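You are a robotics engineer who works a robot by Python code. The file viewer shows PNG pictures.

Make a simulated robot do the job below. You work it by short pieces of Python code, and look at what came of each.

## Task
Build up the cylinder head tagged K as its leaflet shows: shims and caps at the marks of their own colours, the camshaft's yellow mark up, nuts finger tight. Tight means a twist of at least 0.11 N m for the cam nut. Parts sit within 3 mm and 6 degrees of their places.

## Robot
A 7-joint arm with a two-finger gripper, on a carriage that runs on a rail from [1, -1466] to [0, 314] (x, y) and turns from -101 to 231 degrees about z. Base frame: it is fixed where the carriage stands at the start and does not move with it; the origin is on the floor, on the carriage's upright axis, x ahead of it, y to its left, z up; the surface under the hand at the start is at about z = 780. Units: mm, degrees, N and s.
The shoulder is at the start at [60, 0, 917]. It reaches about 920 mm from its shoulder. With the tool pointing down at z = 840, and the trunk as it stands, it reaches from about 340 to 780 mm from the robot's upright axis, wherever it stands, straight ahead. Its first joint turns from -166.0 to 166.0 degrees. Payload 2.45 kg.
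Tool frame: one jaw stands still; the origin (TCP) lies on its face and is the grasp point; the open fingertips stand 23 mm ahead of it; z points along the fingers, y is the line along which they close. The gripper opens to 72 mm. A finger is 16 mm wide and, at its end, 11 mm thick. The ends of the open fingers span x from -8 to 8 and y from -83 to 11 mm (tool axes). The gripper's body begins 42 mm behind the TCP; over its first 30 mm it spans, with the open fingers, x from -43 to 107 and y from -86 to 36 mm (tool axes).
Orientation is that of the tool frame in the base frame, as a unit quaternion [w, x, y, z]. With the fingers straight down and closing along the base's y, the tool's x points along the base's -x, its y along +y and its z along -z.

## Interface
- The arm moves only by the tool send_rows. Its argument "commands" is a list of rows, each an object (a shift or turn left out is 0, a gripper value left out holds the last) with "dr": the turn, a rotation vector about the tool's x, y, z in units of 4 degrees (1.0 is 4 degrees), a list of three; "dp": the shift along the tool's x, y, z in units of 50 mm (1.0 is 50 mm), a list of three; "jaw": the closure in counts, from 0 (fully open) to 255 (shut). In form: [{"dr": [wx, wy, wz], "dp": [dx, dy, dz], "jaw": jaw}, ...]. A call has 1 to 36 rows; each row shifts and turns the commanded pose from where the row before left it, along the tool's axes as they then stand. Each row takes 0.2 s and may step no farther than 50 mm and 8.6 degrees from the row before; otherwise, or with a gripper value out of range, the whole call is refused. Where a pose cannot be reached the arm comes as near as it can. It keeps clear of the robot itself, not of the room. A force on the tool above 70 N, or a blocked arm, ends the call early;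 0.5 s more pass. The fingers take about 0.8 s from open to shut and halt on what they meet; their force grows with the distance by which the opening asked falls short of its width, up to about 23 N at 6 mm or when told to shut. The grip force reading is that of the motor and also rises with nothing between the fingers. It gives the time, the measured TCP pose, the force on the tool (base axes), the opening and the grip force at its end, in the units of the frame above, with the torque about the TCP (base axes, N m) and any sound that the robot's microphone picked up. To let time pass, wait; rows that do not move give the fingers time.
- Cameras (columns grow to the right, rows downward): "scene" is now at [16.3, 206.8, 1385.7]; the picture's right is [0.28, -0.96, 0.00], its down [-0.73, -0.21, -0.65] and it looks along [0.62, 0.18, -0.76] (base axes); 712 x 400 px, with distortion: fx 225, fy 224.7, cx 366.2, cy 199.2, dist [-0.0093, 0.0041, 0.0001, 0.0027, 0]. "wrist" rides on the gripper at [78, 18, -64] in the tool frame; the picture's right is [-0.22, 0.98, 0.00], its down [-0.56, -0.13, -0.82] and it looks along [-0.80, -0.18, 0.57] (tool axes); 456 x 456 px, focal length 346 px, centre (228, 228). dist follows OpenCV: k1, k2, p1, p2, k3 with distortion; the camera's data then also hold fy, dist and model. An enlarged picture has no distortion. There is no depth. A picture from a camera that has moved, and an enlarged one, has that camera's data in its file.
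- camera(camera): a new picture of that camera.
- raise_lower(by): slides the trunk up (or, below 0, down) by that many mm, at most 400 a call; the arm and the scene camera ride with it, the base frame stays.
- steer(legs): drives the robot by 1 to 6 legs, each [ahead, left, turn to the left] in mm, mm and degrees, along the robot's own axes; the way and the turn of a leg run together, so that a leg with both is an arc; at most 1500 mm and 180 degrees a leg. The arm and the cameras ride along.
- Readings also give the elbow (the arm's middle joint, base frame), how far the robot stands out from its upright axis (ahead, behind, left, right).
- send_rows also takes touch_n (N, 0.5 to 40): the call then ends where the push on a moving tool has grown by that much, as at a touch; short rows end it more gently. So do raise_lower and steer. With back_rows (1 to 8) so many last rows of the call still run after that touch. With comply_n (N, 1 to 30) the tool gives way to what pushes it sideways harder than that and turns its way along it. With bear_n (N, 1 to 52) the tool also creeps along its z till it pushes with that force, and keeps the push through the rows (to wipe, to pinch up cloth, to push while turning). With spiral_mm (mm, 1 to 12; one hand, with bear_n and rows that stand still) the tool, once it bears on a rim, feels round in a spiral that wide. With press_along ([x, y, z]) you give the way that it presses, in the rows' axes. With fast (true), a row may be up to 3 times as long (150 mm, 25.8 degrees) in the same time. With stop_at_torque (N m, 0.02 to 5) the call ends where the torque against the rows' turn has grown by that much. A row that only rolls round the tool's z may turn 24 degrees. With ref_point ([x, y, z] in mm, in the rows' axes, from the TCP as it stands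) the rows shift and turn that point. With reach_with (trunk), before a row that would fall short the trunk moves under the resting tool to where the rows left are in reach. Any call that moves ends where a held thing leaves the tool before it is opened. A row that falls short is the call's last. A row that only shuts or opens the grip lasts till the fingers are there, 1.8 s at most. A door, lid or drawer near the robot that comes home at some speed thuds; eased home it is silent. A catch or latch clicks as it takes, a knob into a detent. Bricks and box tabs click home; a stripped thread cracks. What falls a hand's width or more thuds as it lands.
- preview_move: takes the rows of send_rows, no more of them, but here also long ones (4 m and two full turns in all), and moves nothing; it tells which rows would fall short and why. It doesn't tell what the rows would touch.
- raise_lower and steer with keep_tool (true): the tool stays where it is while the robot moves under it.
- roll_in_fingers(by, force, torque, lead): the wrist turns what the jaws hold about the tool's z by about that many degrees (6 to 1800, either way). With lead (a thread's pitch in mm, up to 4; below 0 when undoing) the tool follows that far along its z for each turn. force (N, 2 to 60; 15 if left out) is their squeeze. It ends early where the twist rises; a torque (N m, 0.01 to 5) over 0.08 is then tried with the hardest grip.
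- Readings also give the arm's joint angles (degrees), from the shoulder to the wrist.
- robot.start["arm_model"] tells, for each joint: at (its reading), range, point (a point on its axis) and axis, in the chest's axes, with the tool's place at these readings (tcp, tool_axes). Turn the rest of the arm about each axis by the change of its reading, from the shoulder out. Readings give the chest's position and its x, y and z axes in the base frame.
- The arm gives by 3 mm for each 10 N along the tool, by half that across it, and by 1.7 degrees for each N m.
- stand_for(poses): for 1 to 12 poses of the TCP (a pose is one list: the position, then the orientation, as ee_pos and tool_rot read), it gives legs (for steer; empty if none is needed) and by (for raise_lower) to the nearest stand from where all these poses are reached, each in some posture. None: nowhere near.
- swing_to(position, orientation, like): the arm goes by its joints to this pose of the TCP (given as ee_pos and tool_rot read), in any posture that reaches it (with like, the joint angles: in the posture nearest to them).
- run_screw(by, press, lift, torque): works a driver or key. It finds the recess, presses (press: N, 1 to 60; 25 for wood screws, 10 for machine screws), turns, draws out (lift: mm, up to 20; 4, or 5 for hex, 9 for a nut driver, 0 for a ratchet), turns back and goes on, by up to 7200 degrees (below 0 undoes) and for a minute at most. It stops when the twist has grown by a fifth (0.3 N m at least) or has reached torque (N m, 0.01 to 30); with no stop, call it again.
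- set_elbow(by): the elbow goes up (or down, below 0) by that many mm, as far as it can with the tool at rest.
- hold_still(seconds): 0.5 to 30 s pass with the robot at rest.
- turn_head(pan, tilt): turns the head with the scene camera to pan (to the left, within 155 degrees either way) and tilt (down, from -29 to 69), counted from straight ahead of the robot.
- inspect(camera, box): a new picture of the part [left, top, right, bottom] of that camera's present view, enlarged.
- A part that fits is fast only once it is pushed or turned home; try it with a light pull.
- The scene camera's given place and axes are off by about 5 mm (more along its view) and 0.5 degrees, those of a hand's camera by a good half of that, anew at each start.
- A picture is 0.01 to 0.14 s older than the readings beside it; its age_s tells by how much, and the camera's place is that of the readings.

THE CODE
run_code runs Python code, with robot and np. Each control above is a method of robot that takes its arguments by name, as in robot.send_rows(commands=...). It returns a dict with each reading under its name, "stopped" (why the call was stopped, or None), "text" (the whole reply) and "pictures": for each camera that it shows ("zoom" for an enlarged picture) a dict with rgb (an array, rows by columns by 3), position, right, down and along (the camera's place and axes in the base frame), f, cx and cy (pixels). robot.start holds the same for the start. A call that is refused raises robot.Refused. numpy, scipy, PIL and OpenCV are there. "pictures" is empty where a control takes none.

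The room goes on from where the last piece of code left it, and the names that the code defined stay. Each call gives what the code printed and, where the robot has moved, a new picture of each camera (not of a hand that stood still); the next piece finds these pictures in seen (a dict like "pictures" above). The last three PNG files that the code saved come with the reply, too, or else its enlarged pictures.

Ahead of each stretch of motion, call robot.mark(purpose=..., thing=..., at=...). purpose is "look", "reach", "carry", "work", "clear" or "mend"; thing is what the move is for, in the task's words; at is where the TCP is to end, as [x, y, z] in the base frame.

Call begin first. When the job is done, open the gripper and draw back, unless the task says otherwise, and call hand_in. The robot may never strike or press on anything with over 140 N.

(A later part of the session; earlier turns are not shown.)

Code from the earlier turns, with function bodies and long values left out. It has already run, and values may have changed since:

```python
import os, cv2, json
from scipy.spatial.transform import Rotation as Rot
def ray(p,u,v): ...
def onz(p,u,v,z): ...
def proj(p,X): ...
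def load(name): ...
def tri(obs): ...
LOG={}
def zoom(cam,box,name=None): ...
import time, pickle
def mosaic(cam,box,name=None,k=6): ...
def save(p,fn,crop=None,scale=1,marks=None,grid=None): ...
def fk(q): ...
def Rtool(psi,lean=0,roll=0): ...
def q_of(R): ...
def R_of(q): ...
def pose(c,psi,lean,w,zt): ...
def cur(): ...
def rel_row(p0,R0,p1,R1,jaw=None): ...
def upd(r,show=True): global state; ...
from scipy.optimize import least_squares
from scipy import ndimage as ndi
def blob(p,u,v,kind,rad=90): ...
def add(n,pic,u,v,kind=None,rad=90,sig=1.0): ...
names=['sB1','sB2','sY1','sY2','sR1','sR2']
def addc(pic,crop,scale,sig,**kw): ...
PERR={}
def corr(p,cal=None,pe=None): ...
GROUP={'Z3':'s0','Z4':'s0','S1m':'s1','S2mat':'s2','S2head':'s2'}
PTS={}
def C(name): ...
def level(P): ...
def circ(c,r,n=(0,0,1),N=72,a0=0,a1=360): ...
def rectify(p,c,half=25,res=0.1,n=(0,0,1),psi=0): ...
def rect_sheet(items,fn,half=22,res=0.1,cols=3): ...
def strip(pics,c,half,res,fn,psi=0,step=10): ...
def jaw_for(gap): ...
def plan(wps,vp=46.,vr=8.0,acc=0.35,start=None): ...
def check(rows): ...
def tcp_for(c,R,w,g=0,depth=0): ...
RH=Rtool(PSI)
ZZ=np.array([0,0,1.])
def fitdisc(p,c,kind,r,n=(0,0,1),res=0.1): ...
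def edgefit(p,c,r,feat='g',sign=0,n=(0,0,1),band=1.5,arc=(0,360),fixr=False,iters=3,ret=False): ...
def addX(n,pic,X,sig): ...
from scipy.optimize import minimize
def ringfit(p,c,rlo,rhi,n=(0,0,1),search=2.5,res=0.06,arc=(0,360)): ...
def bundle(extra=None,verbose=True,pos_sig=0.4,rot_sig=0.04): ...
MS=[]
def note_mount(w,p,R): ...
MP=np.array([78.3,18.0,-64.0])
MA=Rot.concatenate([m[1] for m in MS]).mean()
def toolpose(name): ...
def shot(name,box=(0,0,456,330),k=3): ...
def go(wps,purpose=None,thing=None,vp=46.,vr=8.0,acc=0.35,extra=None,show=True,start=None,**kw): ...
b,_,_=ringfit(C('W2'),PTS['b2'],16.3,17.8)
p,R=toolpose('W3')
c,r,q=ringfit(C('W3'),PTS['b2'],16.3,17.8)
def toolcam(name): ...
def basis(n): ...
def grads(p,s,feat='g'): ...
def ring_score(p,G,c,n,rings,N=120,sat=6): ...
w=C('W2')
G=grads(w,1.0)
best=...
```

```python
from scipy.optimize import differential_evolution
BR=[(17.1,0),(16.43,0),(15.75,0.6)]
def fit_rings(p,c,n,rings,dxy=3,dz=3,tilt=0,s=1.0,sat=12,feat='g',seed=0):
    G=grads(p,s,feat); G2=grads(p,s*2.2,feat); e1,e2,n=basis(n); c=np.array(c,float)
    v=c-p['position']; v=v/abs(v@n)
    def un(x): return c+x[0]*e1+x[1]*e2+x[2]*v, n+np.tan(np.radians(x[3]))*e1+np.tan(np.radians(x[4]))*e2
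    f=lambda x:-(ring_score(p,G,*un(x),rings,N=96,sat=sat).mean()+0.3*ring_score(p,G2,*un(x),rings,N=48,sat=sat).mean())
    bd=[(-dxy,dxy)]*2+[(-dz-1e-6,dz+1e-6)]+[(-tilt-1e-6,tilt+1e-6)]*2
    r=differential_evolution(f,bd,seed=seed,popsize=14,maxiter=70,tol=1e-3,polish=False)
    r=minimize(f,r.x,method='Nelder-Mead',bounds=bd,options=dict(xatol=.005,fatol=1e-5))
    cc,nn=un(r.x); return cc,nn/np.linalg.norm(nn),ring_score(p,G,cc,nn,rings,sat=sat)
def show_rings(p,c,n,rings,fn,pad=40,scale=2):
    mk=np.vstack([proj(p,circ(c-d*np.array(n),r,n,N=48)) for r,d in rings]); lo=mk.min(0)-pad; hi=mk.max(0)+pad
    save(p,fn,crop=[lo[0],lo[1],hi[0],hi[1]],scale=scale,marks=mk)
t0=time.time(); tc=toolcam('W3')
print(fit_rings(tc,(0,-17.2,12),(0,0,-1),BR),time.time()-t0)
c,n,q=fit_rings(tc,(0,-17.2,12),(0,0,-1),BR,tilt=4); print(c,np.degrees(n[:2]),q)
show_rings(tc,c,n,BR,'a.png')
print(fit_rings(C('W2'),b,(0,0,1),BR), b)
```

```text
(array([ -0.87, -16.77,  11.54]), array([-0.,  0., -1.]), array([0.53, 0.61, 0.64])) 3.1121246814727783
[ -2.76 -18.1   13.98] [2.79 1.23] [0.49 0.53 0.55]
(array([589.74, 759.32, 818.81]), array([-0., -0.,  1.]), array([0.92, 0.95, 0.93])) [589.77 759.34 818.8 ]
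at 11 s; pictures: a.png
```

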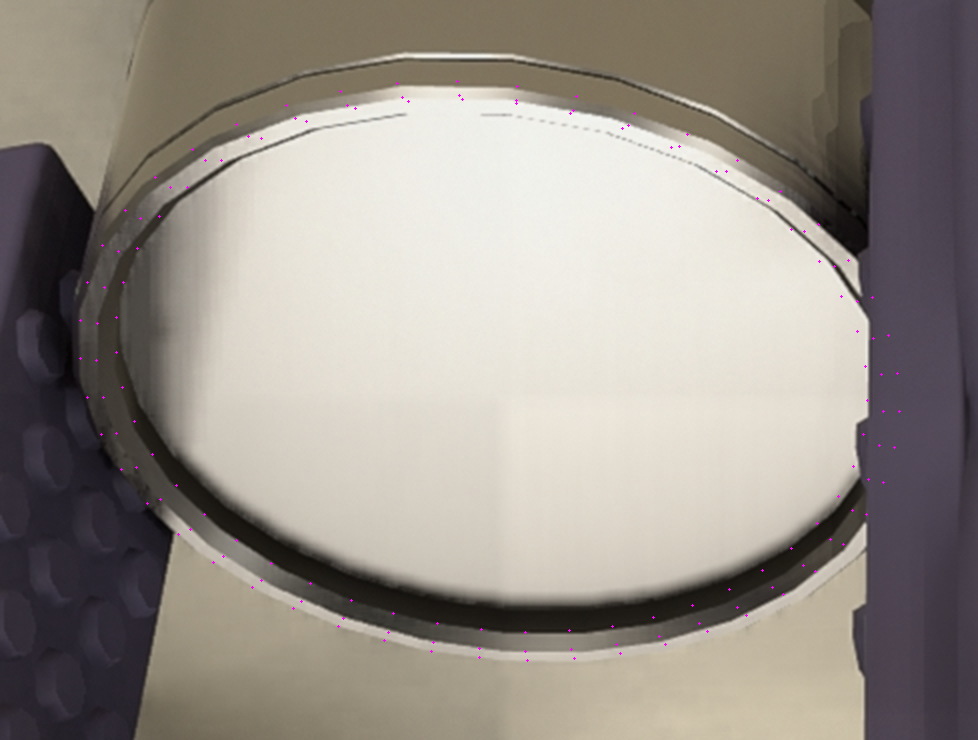

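```python
def ring_score(p,G,c,n,rings,N=120,sat=6):
    e1,e2,n=basis(n); out=[]
    for ring in rings:
        r,d=ring[:2]
        if len(ring)>2:   # on the side wall: only the arc that faces the camera
            v=p['position']-c; a=np.arctan2(v@e2,v@e1); t=a+np.linspace(-1,1,N//2)*np.radians(55)
        else: t=np.linspace(0,2*np.pi,N,endpoint=False)
        D=np.outer(np.cos(t),e1)+np.outer(np.sin(t),e2)
        uv=proj(p,c+r*D-d*n); T=np.gradient(uv,axis=0); T/=np.linalg.norm(T,axis=1)[:,None]
        gx=ndi.map_coordinates(G[0],(uv[:,::-1]-.5).T,order=1); gy=ndi.map_coordinates(G[1],(uv[:,::-1]-.5).T,order=1)
        out.append(np.tanh(np.abs(gx*T[:,1]-gy*T[:,0])/sat).mean())
    return np.array(out)
w=C('W2'); G=grads(w,1.0); b2,_,_=fit_rings(w,b,(0,0,1),BR)
ds=np.arange(0.3,31,.05); sc=np.array([ring_score(w,G,b2,(0,0,1),[(17.43,d,1)],sat=25)[0] for d in ds])
from scipy.signal import find_peaks
print([(round(ds[i],2),round(sc[i],2)) for i in find_peaks(sc,height=0.12,distance=8)[0]])
```

```text
[(np.float64(1.6), np.float64(0.29)), (np.float64(2.15), np.float64(0.32)), (np.float64(14.15), np.float64(0.53)), (np.float64(17.05), np.float64(0.48)), (np.float64(27.8), np.float64(0.17))]
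at 11 s; pictures: none, as the robot has not moved
```

```python
BR2=BR+[(17.43,14.15,1),(17.43,17.05,1)]
def fit_rings(p,c,n,rings,dxy=3,dz=3,tilt=0,s=1.0,sat=12,feat='g',seed=0):
    Gs=[grads(p,s*k,feat) for k in (1,2,4)]; e1,e2,n=basis(n); c=np.array(c,float)
    v=c-p['position']; v=v/abs(v@n)
    def un(x): return c+x[0]*e1+x[1]*e2+x[2]*v, n+np.tan(np.radians(x[3]))*e1+np.tan(np.radians(x[4]))*e2
    f=lambda x:-(ring_score(p,Gs[0],*un(x),rings,N=96,sat=sat).mean()+0.3*ring_score(p,Gs[1],*un(x),rings,N=48,sat=sat).mean())
    bd=np.array([(-dxy,dxy)]*2+[(-dz-1e-6,dz+1e-6)]+[(-tilt-1e-6,tilt+1e-6)]*2)
    g=np.arange(-dxy,dxy+.01,0.2); cand=sorted((-(ring_score(p,Gs[1],*un([a,b_,0,0,0]),rings,N=48,sat=sat).mean()),a,b_) for a in g for b_ in g)[:3]
    rng=np.random.default_rng(seed); best=None
    k=5 if tilt else 3
    for j in range(9 if not tilt else 18):
        x0=np.array([cand[j%3][1],cand[j%3][2],0,0,0.])
        if j>2: x0[2]=rng.uniform(-dz,dz); x0[3:]=rng.uniform(-tilt,tilt,2)*(rng.random())
        sim=x0[:k]+np.vstack([np.zeros(k),np.diag([.25,.25,.8,1,1][:k])])
        r=minimize(lambda y:f(np.clip(np.concatenate([y,np.zeros(5-k)]),bd[:,0],bd[:,1])),x0[:k],method='Nelder-Mead',options=dict(xatol=.01,fatol=1e-4,initial_simplex=sim,maxfev=250))
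        if best is None or r.fun<best.fun: best=r
    cc,nn=un(np.clip(np.concatenate([best.x,np.zeros(5-k)]),bd[:,0],bd[:,1])); return cc,nn/np.linalg.norm(nn),ring_score(p,Gs[0],cc,nn,rings,sat=sat)
t0=time.time()
print(fit_rings(tc,(0,-17.2,12),(0,0,-1),BR2),time.time()-t0)
c,n,q=fit_rings(tc,(0,-17.2,12),(0,0,-1),BR2,tilt=3); print(c,np.degrees(n[:2]),q,time.time()-t0)
show_rings(tc,c,n,[r[:2] for r in BR2],'a.png')
held=c
```

```text
(array([ -1.12, -16.9 ,  11.73]), array([ 0.,  0., -1.]), array([0.51, 0.59, 0.61, 0.85, 0.86])) 2.960623025894165
[ -1.18 -16.94  11.84] [ 0.46 -0.01] [0.55 0.64 0.65 0.85 0.87] 9.55179214477539
at 11 s; pictures: a.png
```

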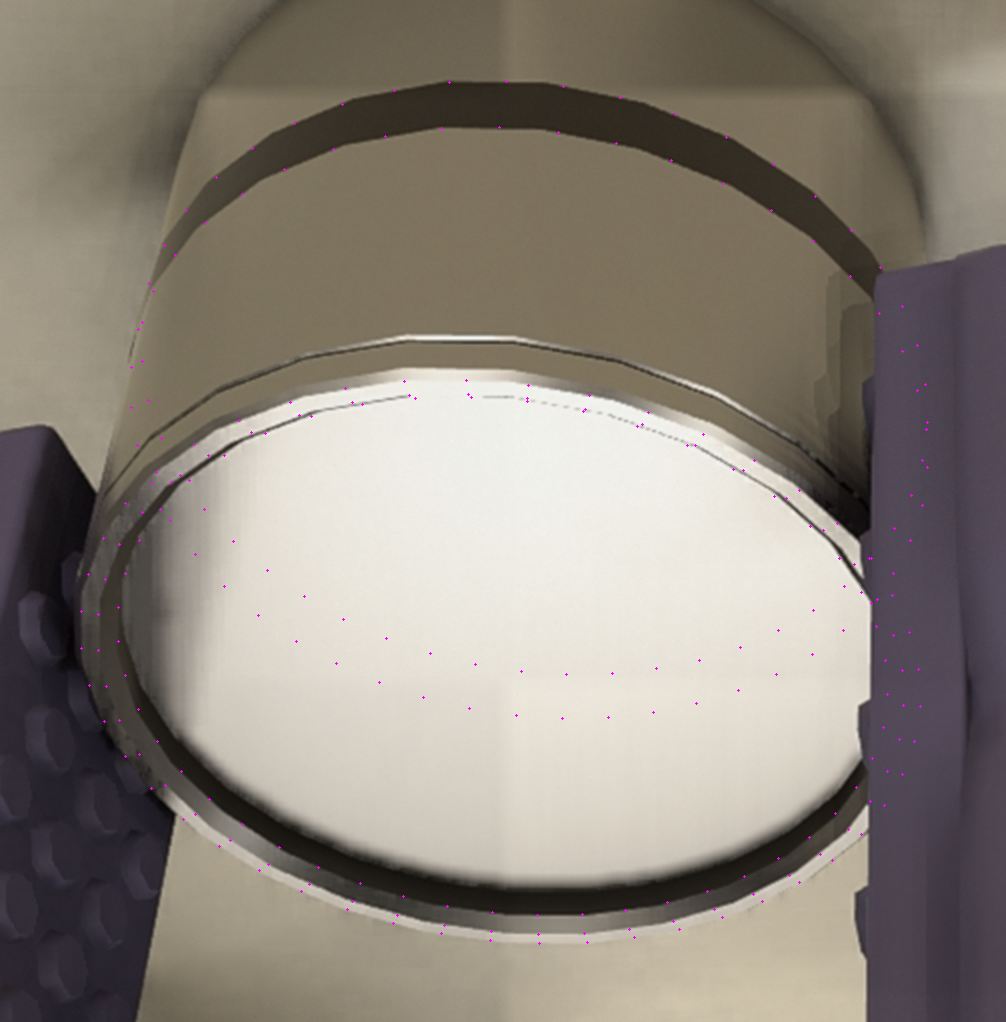

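```python
p,R=cur()
def hold_tcp(target,R,heldpt): return np.array(target,float)-R.apply(heldpt)
hv=hold_tcp(PTS['h5']+[0,0,28+22],RH,held); print(hv)
go([(p+[0,0,70],None,None,50),((545,340,1010),RH,None,120),(hv+[0,0,68],RH,None,55),(hv,RH,None)],'carry','bucket')
```

```text
[495.45  33.   943.06]
t 12.8 tcp [564.7, 645.8, 933.1] q [0.001, -0.594, 0.805, -0.003] F [0.3, -2.0, 1.9] T [0.07, -0.01, -0.03] gap 0.0 grip 18.3 stop stopped in row 7: the held thing left the tool; the commanded pose is now the measured one j [10.8, 40.5, 20.7, 74.3, -37.6, 80.2, -54.5]
    ["joints allow a turn about the tool's z of: [330.0, -130.0]", 'heard: thud', 'stopped in row 7: the held thing left the tool; the commanded pose is now the measured one']
   rows 21 err [ 69.25 612.8   -9.96] rot err [-0.21 -0.3  -0.02]
at 13 s; pictures: scene, wrist
```

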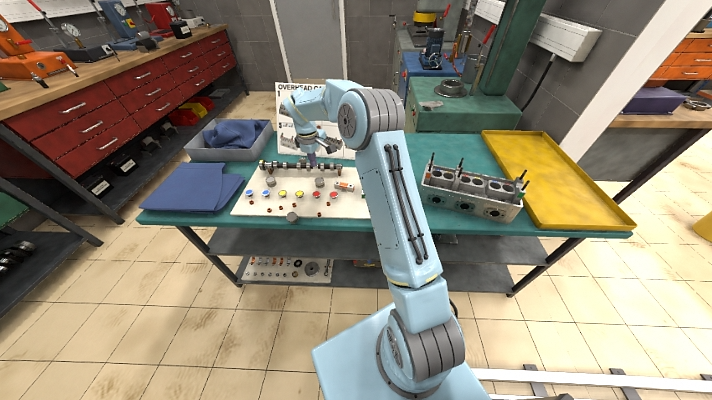

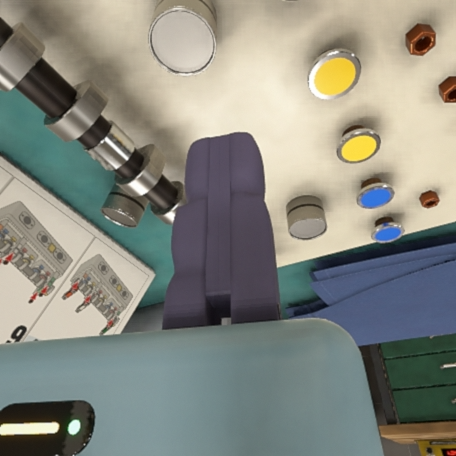

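```python
w=shot('W4',(0,0,456,260),k=4)
s=mosaic('scene',[225,145,355,228],'S3mat'); GROUP['S3mat']='s2'
for n in ['sY2','sY1','sB2','sB1']:
    c,r,q=edgefit(C('W4'),PTS[n],12,n[1].lower(),-1,band=3); print(n,c-PTS[n],r,q); addX(n,'W4',c,0.7)
for n in names:
    c,r,q=edgefit(C('S3mat'),PTS[n],12,n[1].lower(),-1,band=3); print(n,c-PTS[n],r,q)
c0=onz(C('W4'),182*4,40*4,818.8); print(c0)
c,n,q=fit_rings(C('W4'),c0,(0,0,1),BR2,dz=2); print(c,q); PTS['b2n']=c
save(w,'a.png',scale=0.8,grid=100); save(s,'b.png',scale=1.6)
```

```text
sY2 [ 1.51 -0.03  0.  ] 11.98 1.0
sY1 [1.97 0.48 0.  ] 12.05 1.0
sB2 [2.1  1.06 0.  ] 12.05 1.0
sB1 [2.26 1.7  0.  ] 12.04 0.96
sB1 [ 0.46 -0.3   0.  ] 11.97 0.85
sB2 [ 0.41 -0.41  0.  ] 11.9 0.76
sY1 [ 0.37 -0.49  0.  ] 12.06 0.8
sY2 [ 0.28 -0.61  0.  ] 11.99 0.8
sR1 [ 0.18 -0.57  0.  ] 11.95 0.82
sR2 [ 0.06 -0.65  0.  ] 11.96 0.78
[589.13 641.98 818.8 ]
[590.05 643.9  819.9 ] [0.84 0.91 0.93 0.4  0.28]
at 13 s; pictures: a.png, b.png
```

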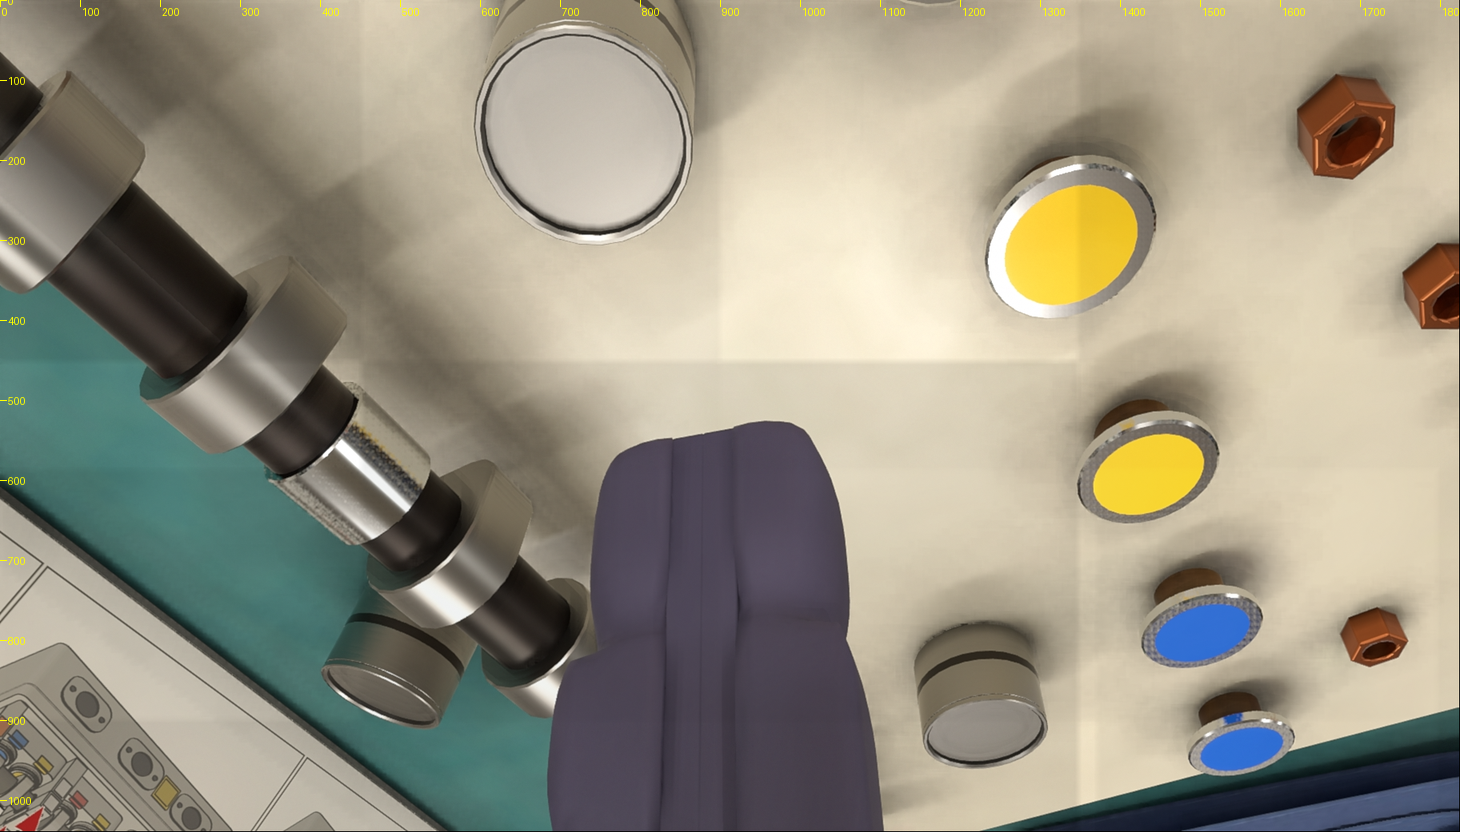

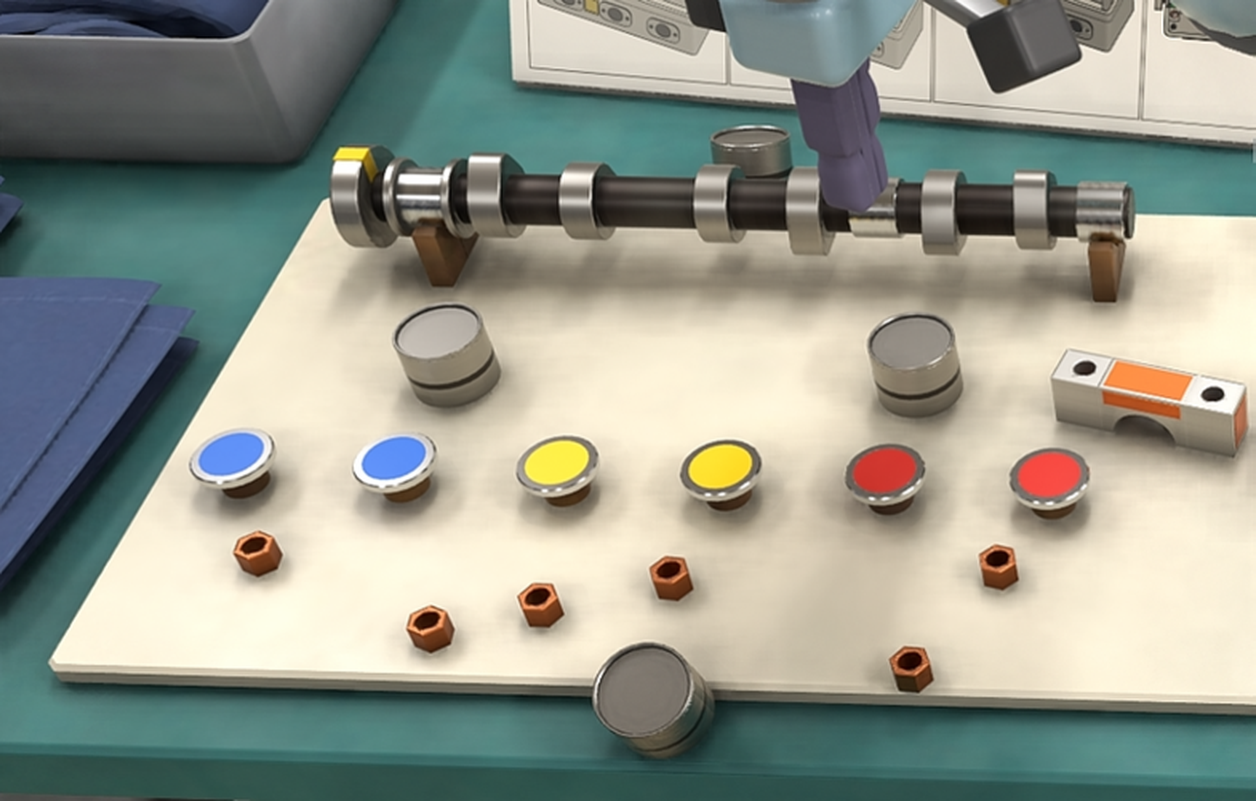

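```python
b=PTS['b2n']; J=jaw_for(47)
go([(tcp_for(b,RH,35,4,-25),RH,J,15),(tcp_for(b,RH,35,3.5,-2),RH,J,6),(tcp_for(b,RH,35,0.8,14),RH,J)],'mend','bucket',start=toolpose('W4'),vp=25,extra=[{'jaw':255},{'jaw':255}])
w=shot('W5',(100,60,260,240),k=4)
c5,n5,q=fit_rings(toolcam('W5'),(0,-17.0,9),(0,0,-1),BR2); print(c5,q)
p,R=cur()
go([(p+[0,0,25],R,255)],'mend','bucket',vp=15,extra=[{'jaw':255},{'jaw':255}])
w=shot('W6',(100,60,260,240),k=4)
c6,n6,q=fit_rings(toolcam('W6'),c5,(0,0,-1),BR2); print(c6,q)
```

```text
t 15.5 tcp [570.7, 652.6, 826.0] q [-0.004, -0.594, 0.804, 0.001] F [0.6, 0.0, 0.3] T [0.0, -0.01, 0.0] gap 34.0 grip 23.0 stop None j [10.2, 48.3, 19.6, 79.0, -35.4, 65.8, -47.3]
    ['mean force: [-0.15, 0.09, 0.4]', "joints allow a turn about the tool's z of: [330.0, -140.0]"]
   rows 9 err [-1.87  3.31 -2.9 ] rot err [-0.18  0.44  0.04] 
[  1.96 -16.87   7.33] [0.34 0.69 0.58 0.89 0.85]
t 16.8 tcp [571.4, 652.2, 850.4] q [-0.004, -0.594, 0.804, 0.001] F [0.1, -0.1, -0.1] T [0.03, -0.04, -0.02] gap 34.0 grip 22.6 stop None j [10.2, 46.6, 19.7, 77.6, -35.6, 69.4, -49.3]
    ['mean force: [-0.33, 0.15, -0.71]', "joints allow a turn about the tool's z of: [330.0, -130.0]"]
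   rows 6 err [ 0.7 -0.4 -0.6] rot err [ 0.  0. -0.] 
[  1.99 -16.86   7.29] [0.47 0.68 0.56 0.83 0.89]
at 17 s; pictures: scene, wrist, 184_zoom.png, 185_zoom.png, 186_zoom.png
```

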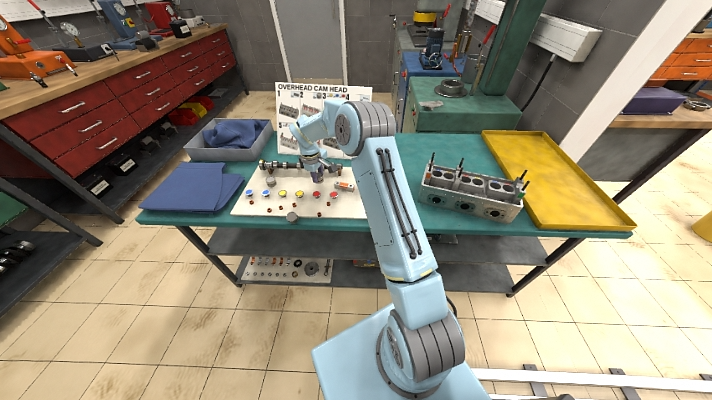

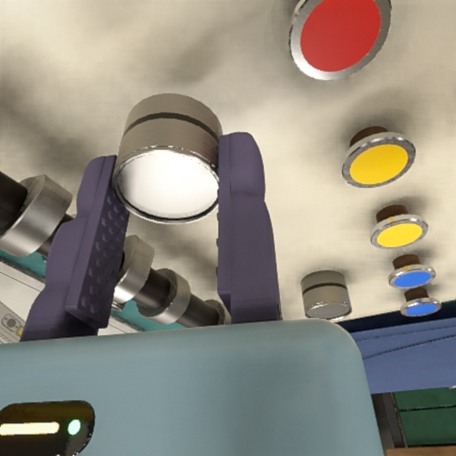

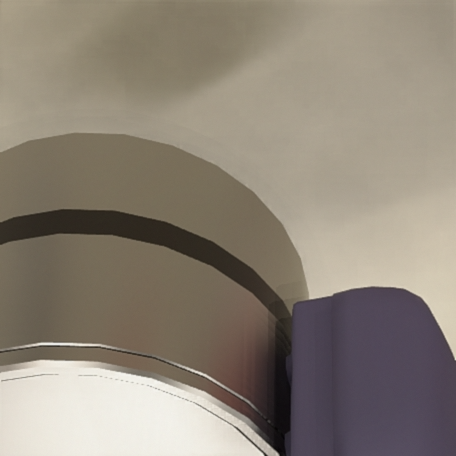

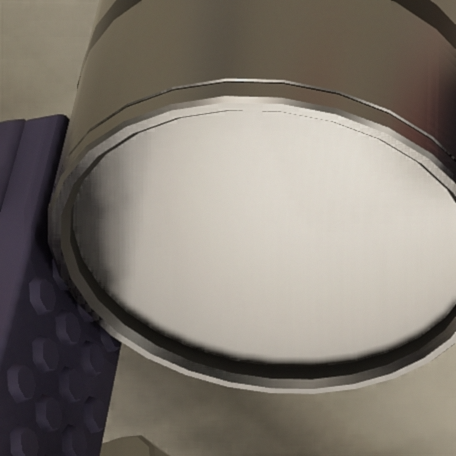

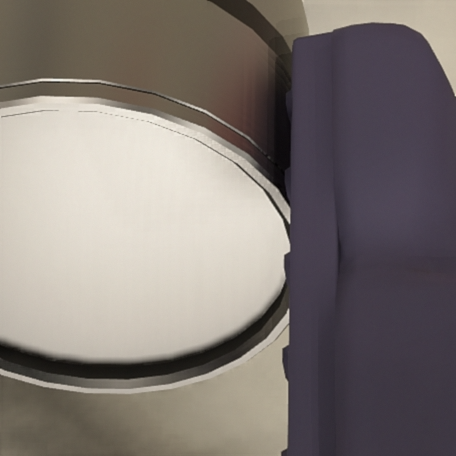

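```python
held=c6; p,R=cur()
hv=hold_tcp(PTS['h5']+[0,0,28+20],RH,held); print(hv)
go([(p+[0,0,50],None,255,45),((545,340,1005),RH,255,120),(hv+[0,0,68],RH,255,55),(hv,RH,255)],'carry','bucket',vp=40,acc=0.25)
```

```text
[496.46  36.01 936.51]
t 21.6 tcp [495.7, 35.3, 934.9] q [0.0, -0.592, 0.806, -0.001] F [-1.2, 0.9, -0.7] T [0.0, 0.0, 0.0] gap 34.0 grip 23.2 stop None j [72.5, 30.7, 11.7, 90.0, -26.3, 70.3, -120.7]
    ["joints allow a turn about the tool's z of: [360.0, -70.0]"]
   rows 22 err [-0.76 -0.71 -1.61] rot err [-0.09 -0.07 -0.28]
at 22 s; pictures: scene, wrist
```

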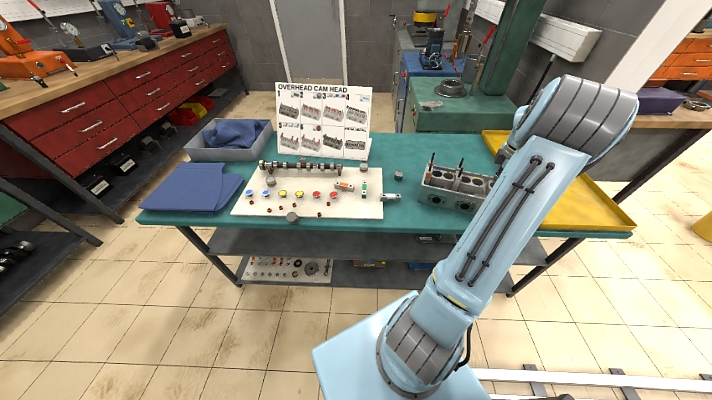

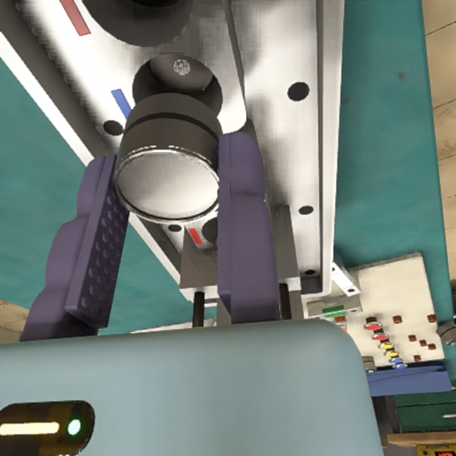

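```python
s=mosaic('scene',[225,145,420,228],'S4mat'); GROUP['S4mat']='s4'
w=shot('W7',(0,0,340,330),k=4)
c7,n7,q=fit_rings(toolcam('W7'),held,(0,0,-1),BR2,tilt=2); print(c7,np.degrees(n7[:2]),q)
W=C('W7')
mk=np.vstack([proj(W,circ(PTS[h],17.65,N=48)) for h in ('h3','h4','h5','h6')]+[proj(W,PTS[m]) for m in ('m3','m4','m5','m6')])
save(w,'a.png',scale=1,grid=100,marks=mk); save(s,'b.png',scale=1.3,grid=50)
```

```text
[  1.89 -16.86   7.44] [0.34 0.63] [0.6  0.63 0.64 0.67 0.73]
at 22 s; pictures: a.png, b.png
```

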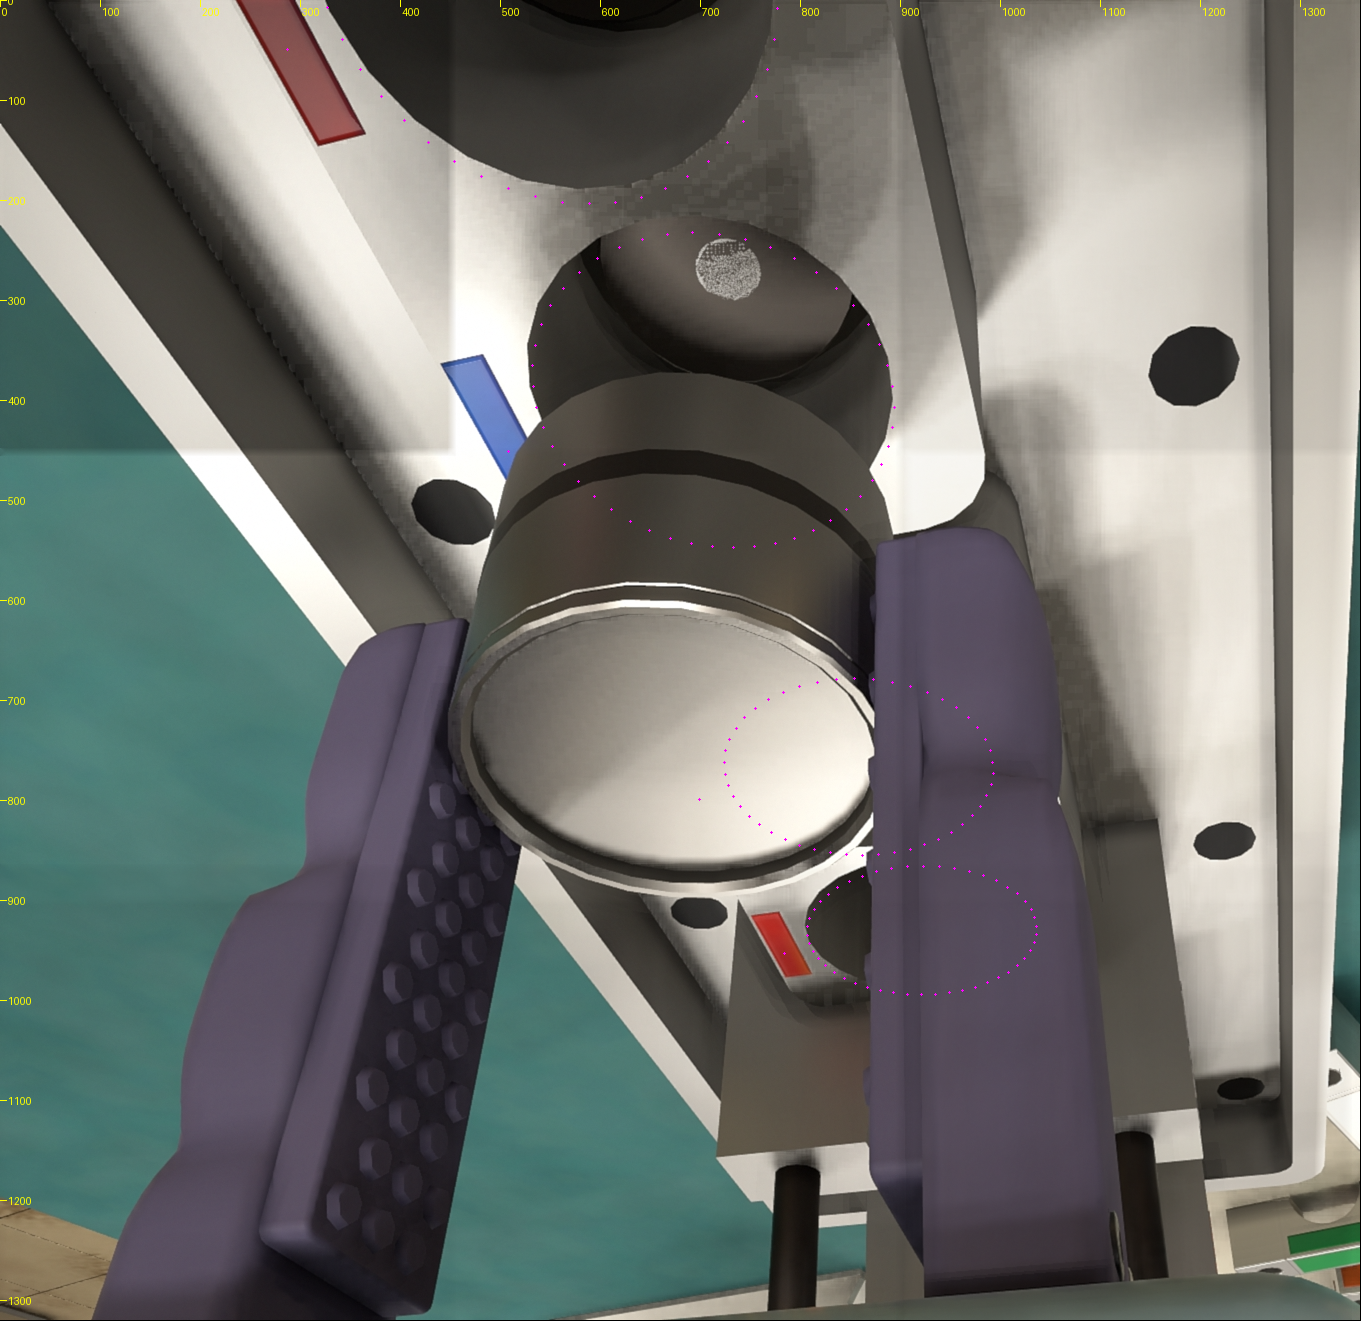

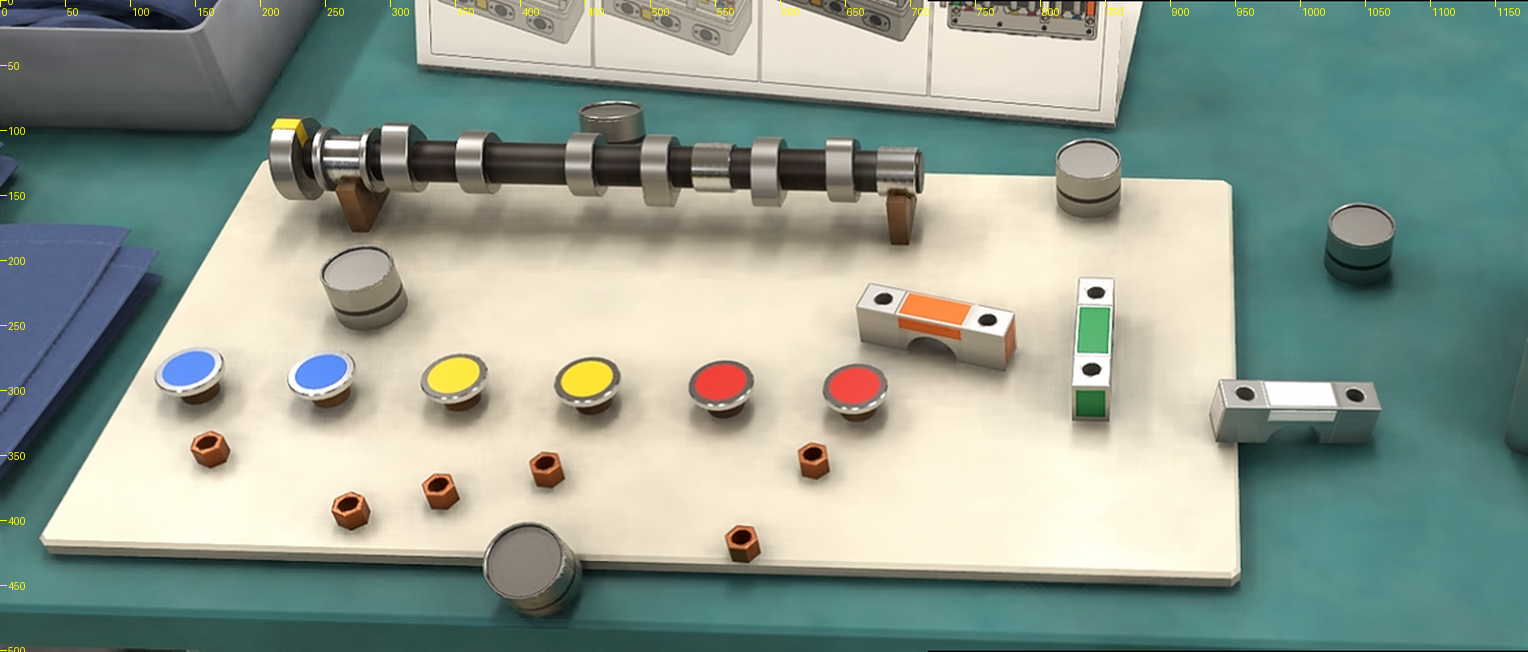

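```python
sd=bundle(level,pos_sig=0.7,rot_sig=0.1)
hs=np.array([PTS[f'h{i}'] for i in range(1,7)]); O=hs.mean(0); d=np.linalg.svd(hs[:,:2]-O[:2])[2][0]; d*=np.sign(d[1])
PSI=float(np.degrees(np.arctan2(d[1],d[0]))); RH=Rtool(PSI); U=np.array([d[0],d[1],0]); V=np.array([U[1],-U[0],0]); print(O,PSI)
def toH(X): X=np.array(X)-O; return np.stack([X@U,X@V,X[...,2]],-1)
def frH(h): h=np.array(h,float); return O+h[...,0:1]*U+h[...,1:2]*V+h[...,2:3]*ZZ
for n in sorted(PTS):
    if n[0] in 'hmtOWG': print(n,toH(PTS[n]))
for pic,uv in (('W7',[(318,146),(366,133),(441,364),(483,354),(752,914),(779,911),(811,973),(786,977)]),('W0m',[(900+363/1.3,389/1.3),(900+505/1.3,399/1.3),(900+503/1.3,434/1.3),(900+362/1.3,424/1.3)])):
    print(pic,[np.round(toH(onz(C(pic),u,v,O[2]+.1)),1).tolist() for u,v in uv])
```

```text
wrist [ 0.68 -0.16 -0.93 -0.02  0.25  0.33] +- [0.36 0.38 0.68 0.12 0.1  0.1 ]
scene [-0.5  -4.09  2.67 -0.26  0.21  0.12] +- [1.01 1.46 1.06 0.12 0.09 0.08]
fing [ 0.11 -0.4  -0.13 -0.25  0.35  0.25  0.3  -0.04 -0.53  0.07  0.17  0.33]
S1m rms 0.67 [-0.05  0.06  0.18  0.02 -0.06 -0.05] []
S2head rms 0.25 [-0.09 -0.03  0.04 -0.01  0.01  0.  ] []
S2mat rms 0.24 [-0.09 -0.03  0.04 -0.01  0.01  0.  ] []
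W0m rms 0.27 [ 0.07 -0.29 -0.1  -0.02  0.01 -0.06] []
W1m rms 0.93 [-0.08 -0.12  0.25  0.04 -0.03 -0.02] []
W2 rms 0.32 [ 0.54 -0.28 -0.23  0.03  0.01 -0.02] []
W3 rms 0.06 [ 0.11  0.14  0.71  0.05 -0.   -0.01] []
W4 rms 0.19 [-0.75  0.43 -0.63 -0.1   0.05  0.12] []
Z3 rms 0.55 [ 0.2   0.09 -0.2  -0.04  0.02  0.04] [('b4', [-0.1, 3.4])]
Z4 rms 0.29 [ 0.2   0.09 -0.2  -0.04  0.02  0.04] []
[534.51 101.57 880.78] 72.81035733097012
Gf [-143.39   27.59   62.21]
Gn [-143.35  -26.51   62.22]
Of [143.98  27.8   62.23]
On [143.94 -26.37  62.19]
Wf [47.87 27.89 62.23]
Wn [ 47.78 -26.38  62.21]
h1 [115.28  -0.03   0.03]
h2 [76.33 -0.01  0.01]
h3 [19.42  0.03 -0.01]
h4 [-19.5    0.04  -0.02]
h5 [-76.34  -0.01  -0.  ]
h6 [-115.19   -0.03   -0.  ]
m1 [114.91  22.12   0.3 ]
m2 [76.4  22.14  0.29]
m3 [19.32 22.18  0.29]
m4 [-19.49  22.16   0.28]
m5 [-76.27  22.19   0.29]
m6 [-114.96   22.08    0.31]
tGfi [-135.27   38.64   25.22]
tGni [-134.47  -37.7    25.2 ]
tGno [-152.02  -37.61   25.25]
tOfi [134.84  38.09  25.24]
tOfo [152.86  38.17  25.24]
tOni [135.24 -37.62  25.21]
tOno [152.76 -37.84  25.22]
W7 [[-106.9, 24.2, 0.1], [-106.9, 19.8, 0.1], [-85.9, 24.2, 0.1], [-86.0, 19.8, 0.1], [8.8, 23.8, 0.1], [9.0, 19.6, 0.1], [26.7, 19.7, 0.1], [27.0, 24.0, 0.1]]
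W0m [[67.4, 20.0, 0.1], [85.3, 19.9, 0.1], [85.2, 24.4, 0.1], [67.3, 24.5, 0.1]]
at 22 s; pictures: none, as the robot has not moved
```

```python
HU=[115.25,76.35,19.45,-19.45,-76.35,-115.25]; HC='byrybr'; TU={'O':143.7,'W':47.9,'G':-143.7}; TZ=25.2; SZ=62.2
def e_circle(c,r,feat,pol,N=60,n=(0,0,1)):
    e1,e2,n=basis(n); t=np.linspace(0,2*np.pi,N,endpoint=False); D=np.outer(np.cos(t),e1)+np.outer(np.sin(t),e2)
    return [(np.array(c)+r*d,np.cross(n,d),d,feat,pol) for d in D]
def e_line(a,b,out,feat,pol,step=1.5,trim=0.8):
    a=np.array(a,float);b=np.array(b,float);L=np.linalg.norm(b-a);t=(b-a)/L
    return [(a+t*s,t,np.array(out,float),feat,pol) for s in np.linspace(trim,L-trim,max(2,int(L/step)))]
def e_rect(u0,u1,v0,v1,z,feat,pol,step=1.5):
    return e_line((u0,v0,z),(u1,v0,z),(0,-1,0),feat,pol,step)+e_line((u0,v1,z),(u1,v1,z),(0,1,0),feat,pol,step)+e_line((u0,v0,z),(u0,v1,z),(-1,0,0),feat,pol,step/2)+e_line((u1,v0,z),(u1,v1,z),(1,0,0),feat,pol,step/2)
def head_edges(bores=range(6),towers='OWG',marks=range(6)):
    E=[]
    for i in bores: E+=e_circle((HU[i],0,0),17.65,'g',+1)
    for i in marks: E+=e_rect(HU[i]-9,HU[i]+9,19.9,24.3,0.3,HC[i],-1)
    for t in towers:
        E+=e_rect(TU[t]-9,TU[t]+9,13,38,TZ,'g',0,2)+e_rect(TU[t]-9,TU[t]+9,-38,-13,TZ,'g',0,2)
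    return E
def box_pts(x,y,z): return np.array([[a,b,c] for a in x for b in y for c in z],float)
def hand_mask(name,gap,held_pts=None):
    tc=toolcam(name); m=np.zeros(tc['rgb'].shape[:2],np.uint8)
    parts=[box_pts((-10,10),(-1,15),(-42,24.5)),box_pts((-10,10),(-gap-15,-gap+1),(-42,24.5)),box_pts((-43,30),(-86,36),(-42,-41))]
    if held_pts is not None: parts+=list(held_pts)
    for b in parts: cv2.fillConvexPoly(m,cv2.convexHull(np.clip(proj(tc,b),-2e4,2e4).astype(np.int32)),1)
    return cv2.dilate(m,np.ones((9,9),np.uint8))>0
def fit_edges(p,E,R0,t0,mask=None,search=(3,1.2,0.6,0.4),rot_sig=0.12,pos_sig=3.,fn=None,minG=2.5,pivot=None,scale=1):
    """model edges E (own frame) placed by (R0,t0); returns refined (R,t)"""
    X=np.array([e[0] for e in E]);T=np.array([e[1] for e in E]);N=np.array([e[2] for e in E]);F=np.array([e[3] for e in E]);P=np.array([e[4] for e in E])
    im=cv2.GaussianBlur(p['rgb'].astype(np.float32),(0,0),1.0); r_,g_,b_=im[...,0],im[...,1],im[...,2]
    FT={'r':r_-(g_+b_)/2,'b':b_-(r_+g_)/2,'y':(r_+g_)/2-b_,'g':(r_+g_+b_)/3,'n':g_-(r_+b_)/2,'o':r_-b_}
    H,Wd=r_.shape; x=np.zeros(6); pv=np.array(p['position'] if pivot is None else pivot,float)
    def tf(x): dR=Rot.from_rotvec(np.radians(x[3:])); return dR*R0, dR.apply(t0-pv)+pv+x[:3]
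    for sr in search:
        R,t=tf(x); Xw=R.apply(X)+t; dep=(Xw-p['position'])@p['along']; uv=proj(p,Xw); tt=proj(p,Xw+0.1*R.apply(T))-uv; tt/=np.linalg.norm(tt,axis=1)[:,None]+1e-9
        nn=np.stack([tt[:,1],-tt[:,0]],1); nn*=np.where(((proj(p,Xw+0.1*R.apply(N))-uv)*nn).sum(1)<0,-1,1)[:,None]
        ppm=p['f']/np.maximum(dep,1); ss=np.linspace(-1,1,61); S=uv[:,None,:]+(ss[None,:]*np.maximum(sr*ppm,3)[:,None])[...,None]*nn[:,None,:]
        ok=(dep>30)&(S[...,0].min(1)>3)&(S[...,1].min(1)>3)&(S[...,0].max(1)<Wd-4)&(S[...,1].max(1)<H-4)
        if mask is not None:
            Si=np.clip(S.astype(int),0,[Wd-1,H-1]); ok&=~mask[Si[...,1],Si[...,0]].any(1)
        tg=np.zeros_like(uv); st=np.zeros(len(X))
        for f in set(F):
            i=np.nonzero(ok&(F==f))[0]
            if not len(i): continue
            Sa=S[i]+.75*nn[i][:,None,:]-.5; Sb=S[i]-.75*nn[i][:,None,:]-.5
            g=(ndi.map_coordinates(FT[f],[Sa[...,1],Sa[...,0]],order=1)-ndi.map_coordinates(FT[f],[Sb[...,1],Sb[...,0]],order=1))/1.5
            g=np.where(P[i][:,None]==0,np.abs(g),g*P[i][:,None]); k=(g*(1-0.3*ss**2)).argmax(1); st[i]=g[np.arange(len(i)),k]*((k>0)&(k<60)); tg[i]=S[i,k]
        ok&=st>minG; i=np.nonzero(ok)[0]
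        def res(x,raw=False):
            R,t=tf(x); e=((proj(p,R.apply(X[i])+t)-tg[i])*nn[i]).sum(1)/ppm[i]
            if raw: return e
            sg=max(0.06,sr/6); e=e/sg; e=np.sign(e)*np.sqrt(np.log1p(e**2))
            return np.concatenate([e*0.5,x[:3]/pos_sig,x[3:]/rot_sig])
        s=least_squares(res,x); x=s.x
    e=res(x,True); R,t=tf(x); sdv=np.sqrt(np.diag(np.linalg.pinv(s.jac.T@s.jac)))
    print('   fit: shift',x[:3],'+-',sdv[:3],'rot',x[3:],'n',len(i),'inl',int((np.abs(e)<0.15).sum()))
    if fn: save(p,fn,marks=proj(p,R.apply(X[i])+t),scale=scale)
    return R,t
RHD=Rot.from_matrix(np.stack([U,-V,ZZ],1))   # right-handed frame (u,-v,z)
def flipv(E): f=np.array([1,-1,1.]); return [(e[0]*f,e[1]*f,e[2]*f,e[3],e[4]) for e in E]
def locate(name,E,gap,held_pts=None,fn=None,**kw):
    """true tool pose in the head-fixed world, from a wrist picture"""
    W=corr(LOG[name]); R,t=fit_edges(W,flipv(E),RHD,O,hand_mask(name,gap,held_pts),fn=fn,**kw)
    D=RHD*R.inv(); p,Rt=LOG[name]['tcp'],LOG[name]['R']
    W2=dict(W); W2.update(position=D.apply(W['position']-t)+O,right=D.apply(W['right']),down=D.apply(W['down']),along=D.apply(W['along'])); LOG[name]['true']=W2
    return D.apply(p-t)+O, D*Rt
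def cyl_pts(c,r,h,n=(0,0,-1)): return np.vstack([circ(np.array(c)-d*np.array(n),r+.5,n,N=24) for d in (-.5,h+.5)])
held=c6
pt,Rt=locate('W7',head_edges(),34,[cyl_pts(held,17.5,28)],fn='a.png')
print(pt,np.degrees((Rt*RH.inv()).as_rotvec()),'bucket bottom in head frame',toH(pt+Rt.apply(held+[0,0,28]))-[HU[4],0,0])
```

```text
fit: shift [ 0.01 -0.79 -0.1 ] +- [0.13 0.11 0.22] rot [0.06 0.09 0.08] n 169 inl 144
[496.16  36.76 936.04] [-0.17 -0.19 -0.17] bucket bottom in head frame [ 0.99 -0.49 20.04]
at 22 s; pictures: a.png
```

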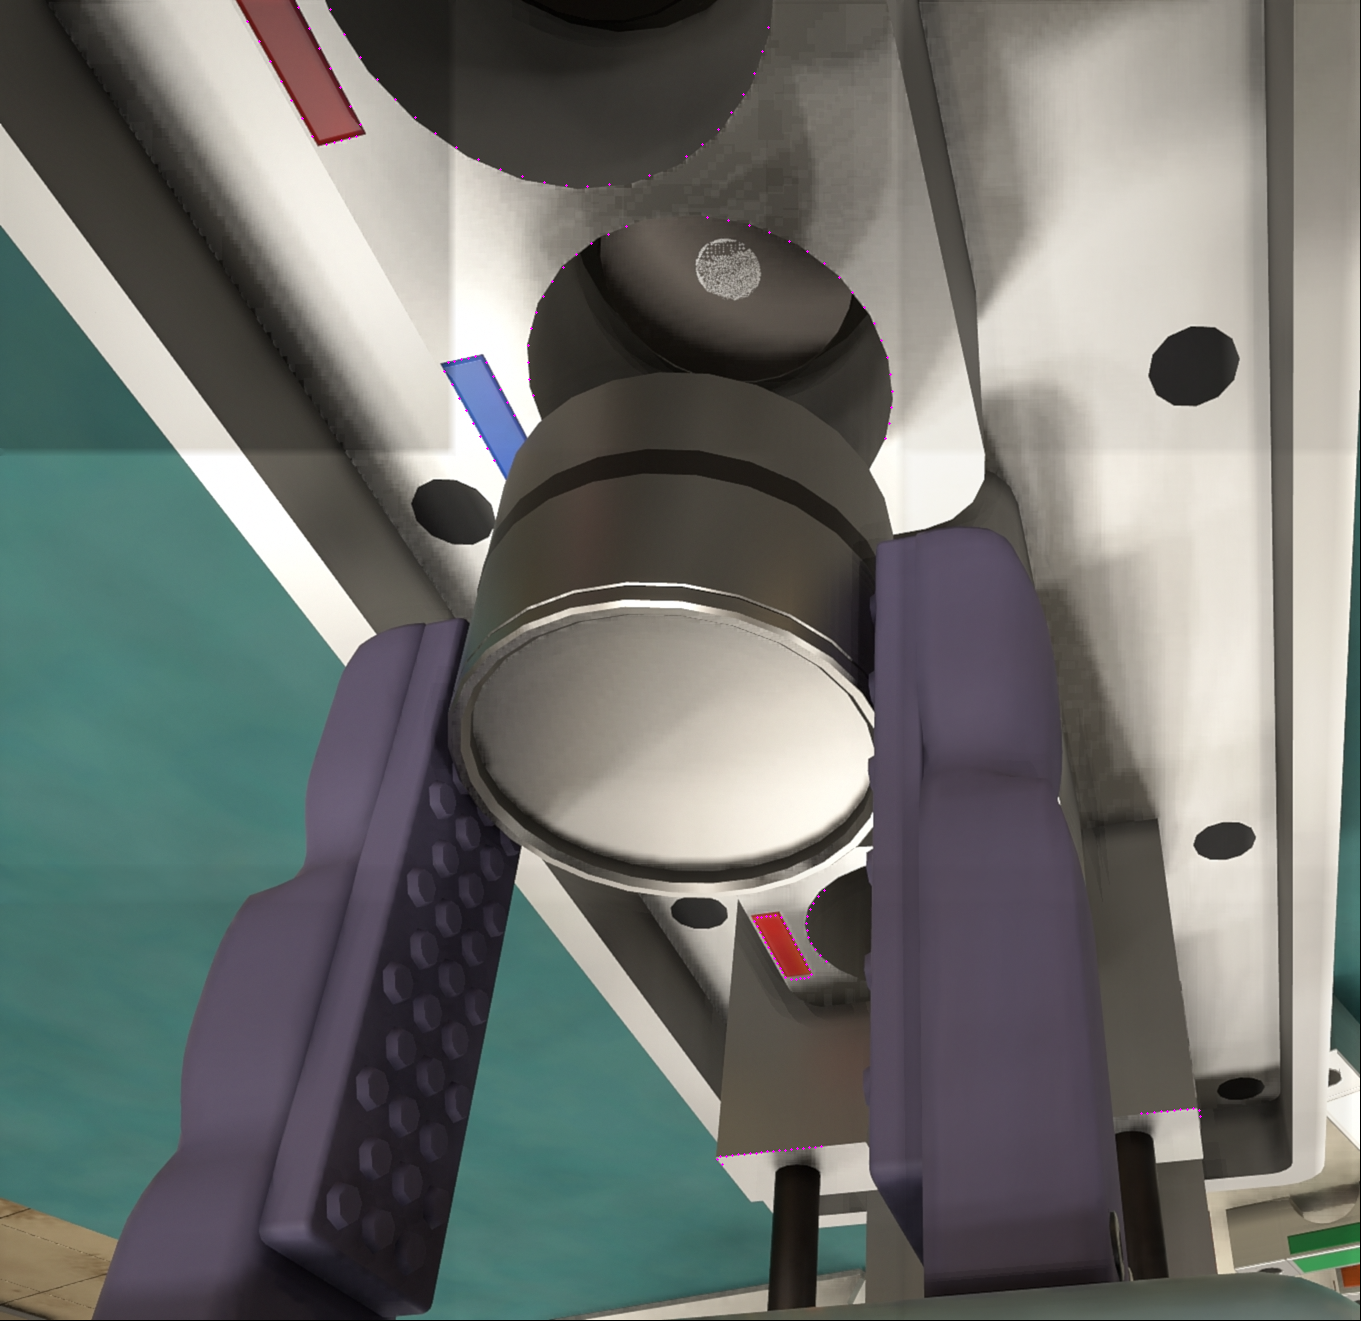

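```python
foot=held+[0,0,28]
def over(i,z,R=None,pt=None): 
    R=R or RH; return frH([HU[i],0,z])-R.apply(foot if pt is None else pt)
r=go([(over(4,6),RH,255,3),(over(4,-9.5),RH,255)],'carry','bucket',start=(pt,Rt),vp=5,acc=0.6,touch_n=6)
```

```text
t 23.6 tcp [496.0, 35.6, 906.8] q [0.003, -0.597, 0.802, 0.003] F [-0.2, 0.5, -0.9] T [-0.04, 0.02, 0.01] gap 34.0 grip 23.6 stop None j [73.8, 33.0, 13.5, 91.8, -26.3, 66.0, -118.8]
    ["joints allow a turn about the tool's z of: [360.0, -70.0]"]
   rows 8 err [-0.43  0.09  0.23] rot err [ 0.48 -0.07  0.52]
at 24 s; pictures: scene, wrist
```

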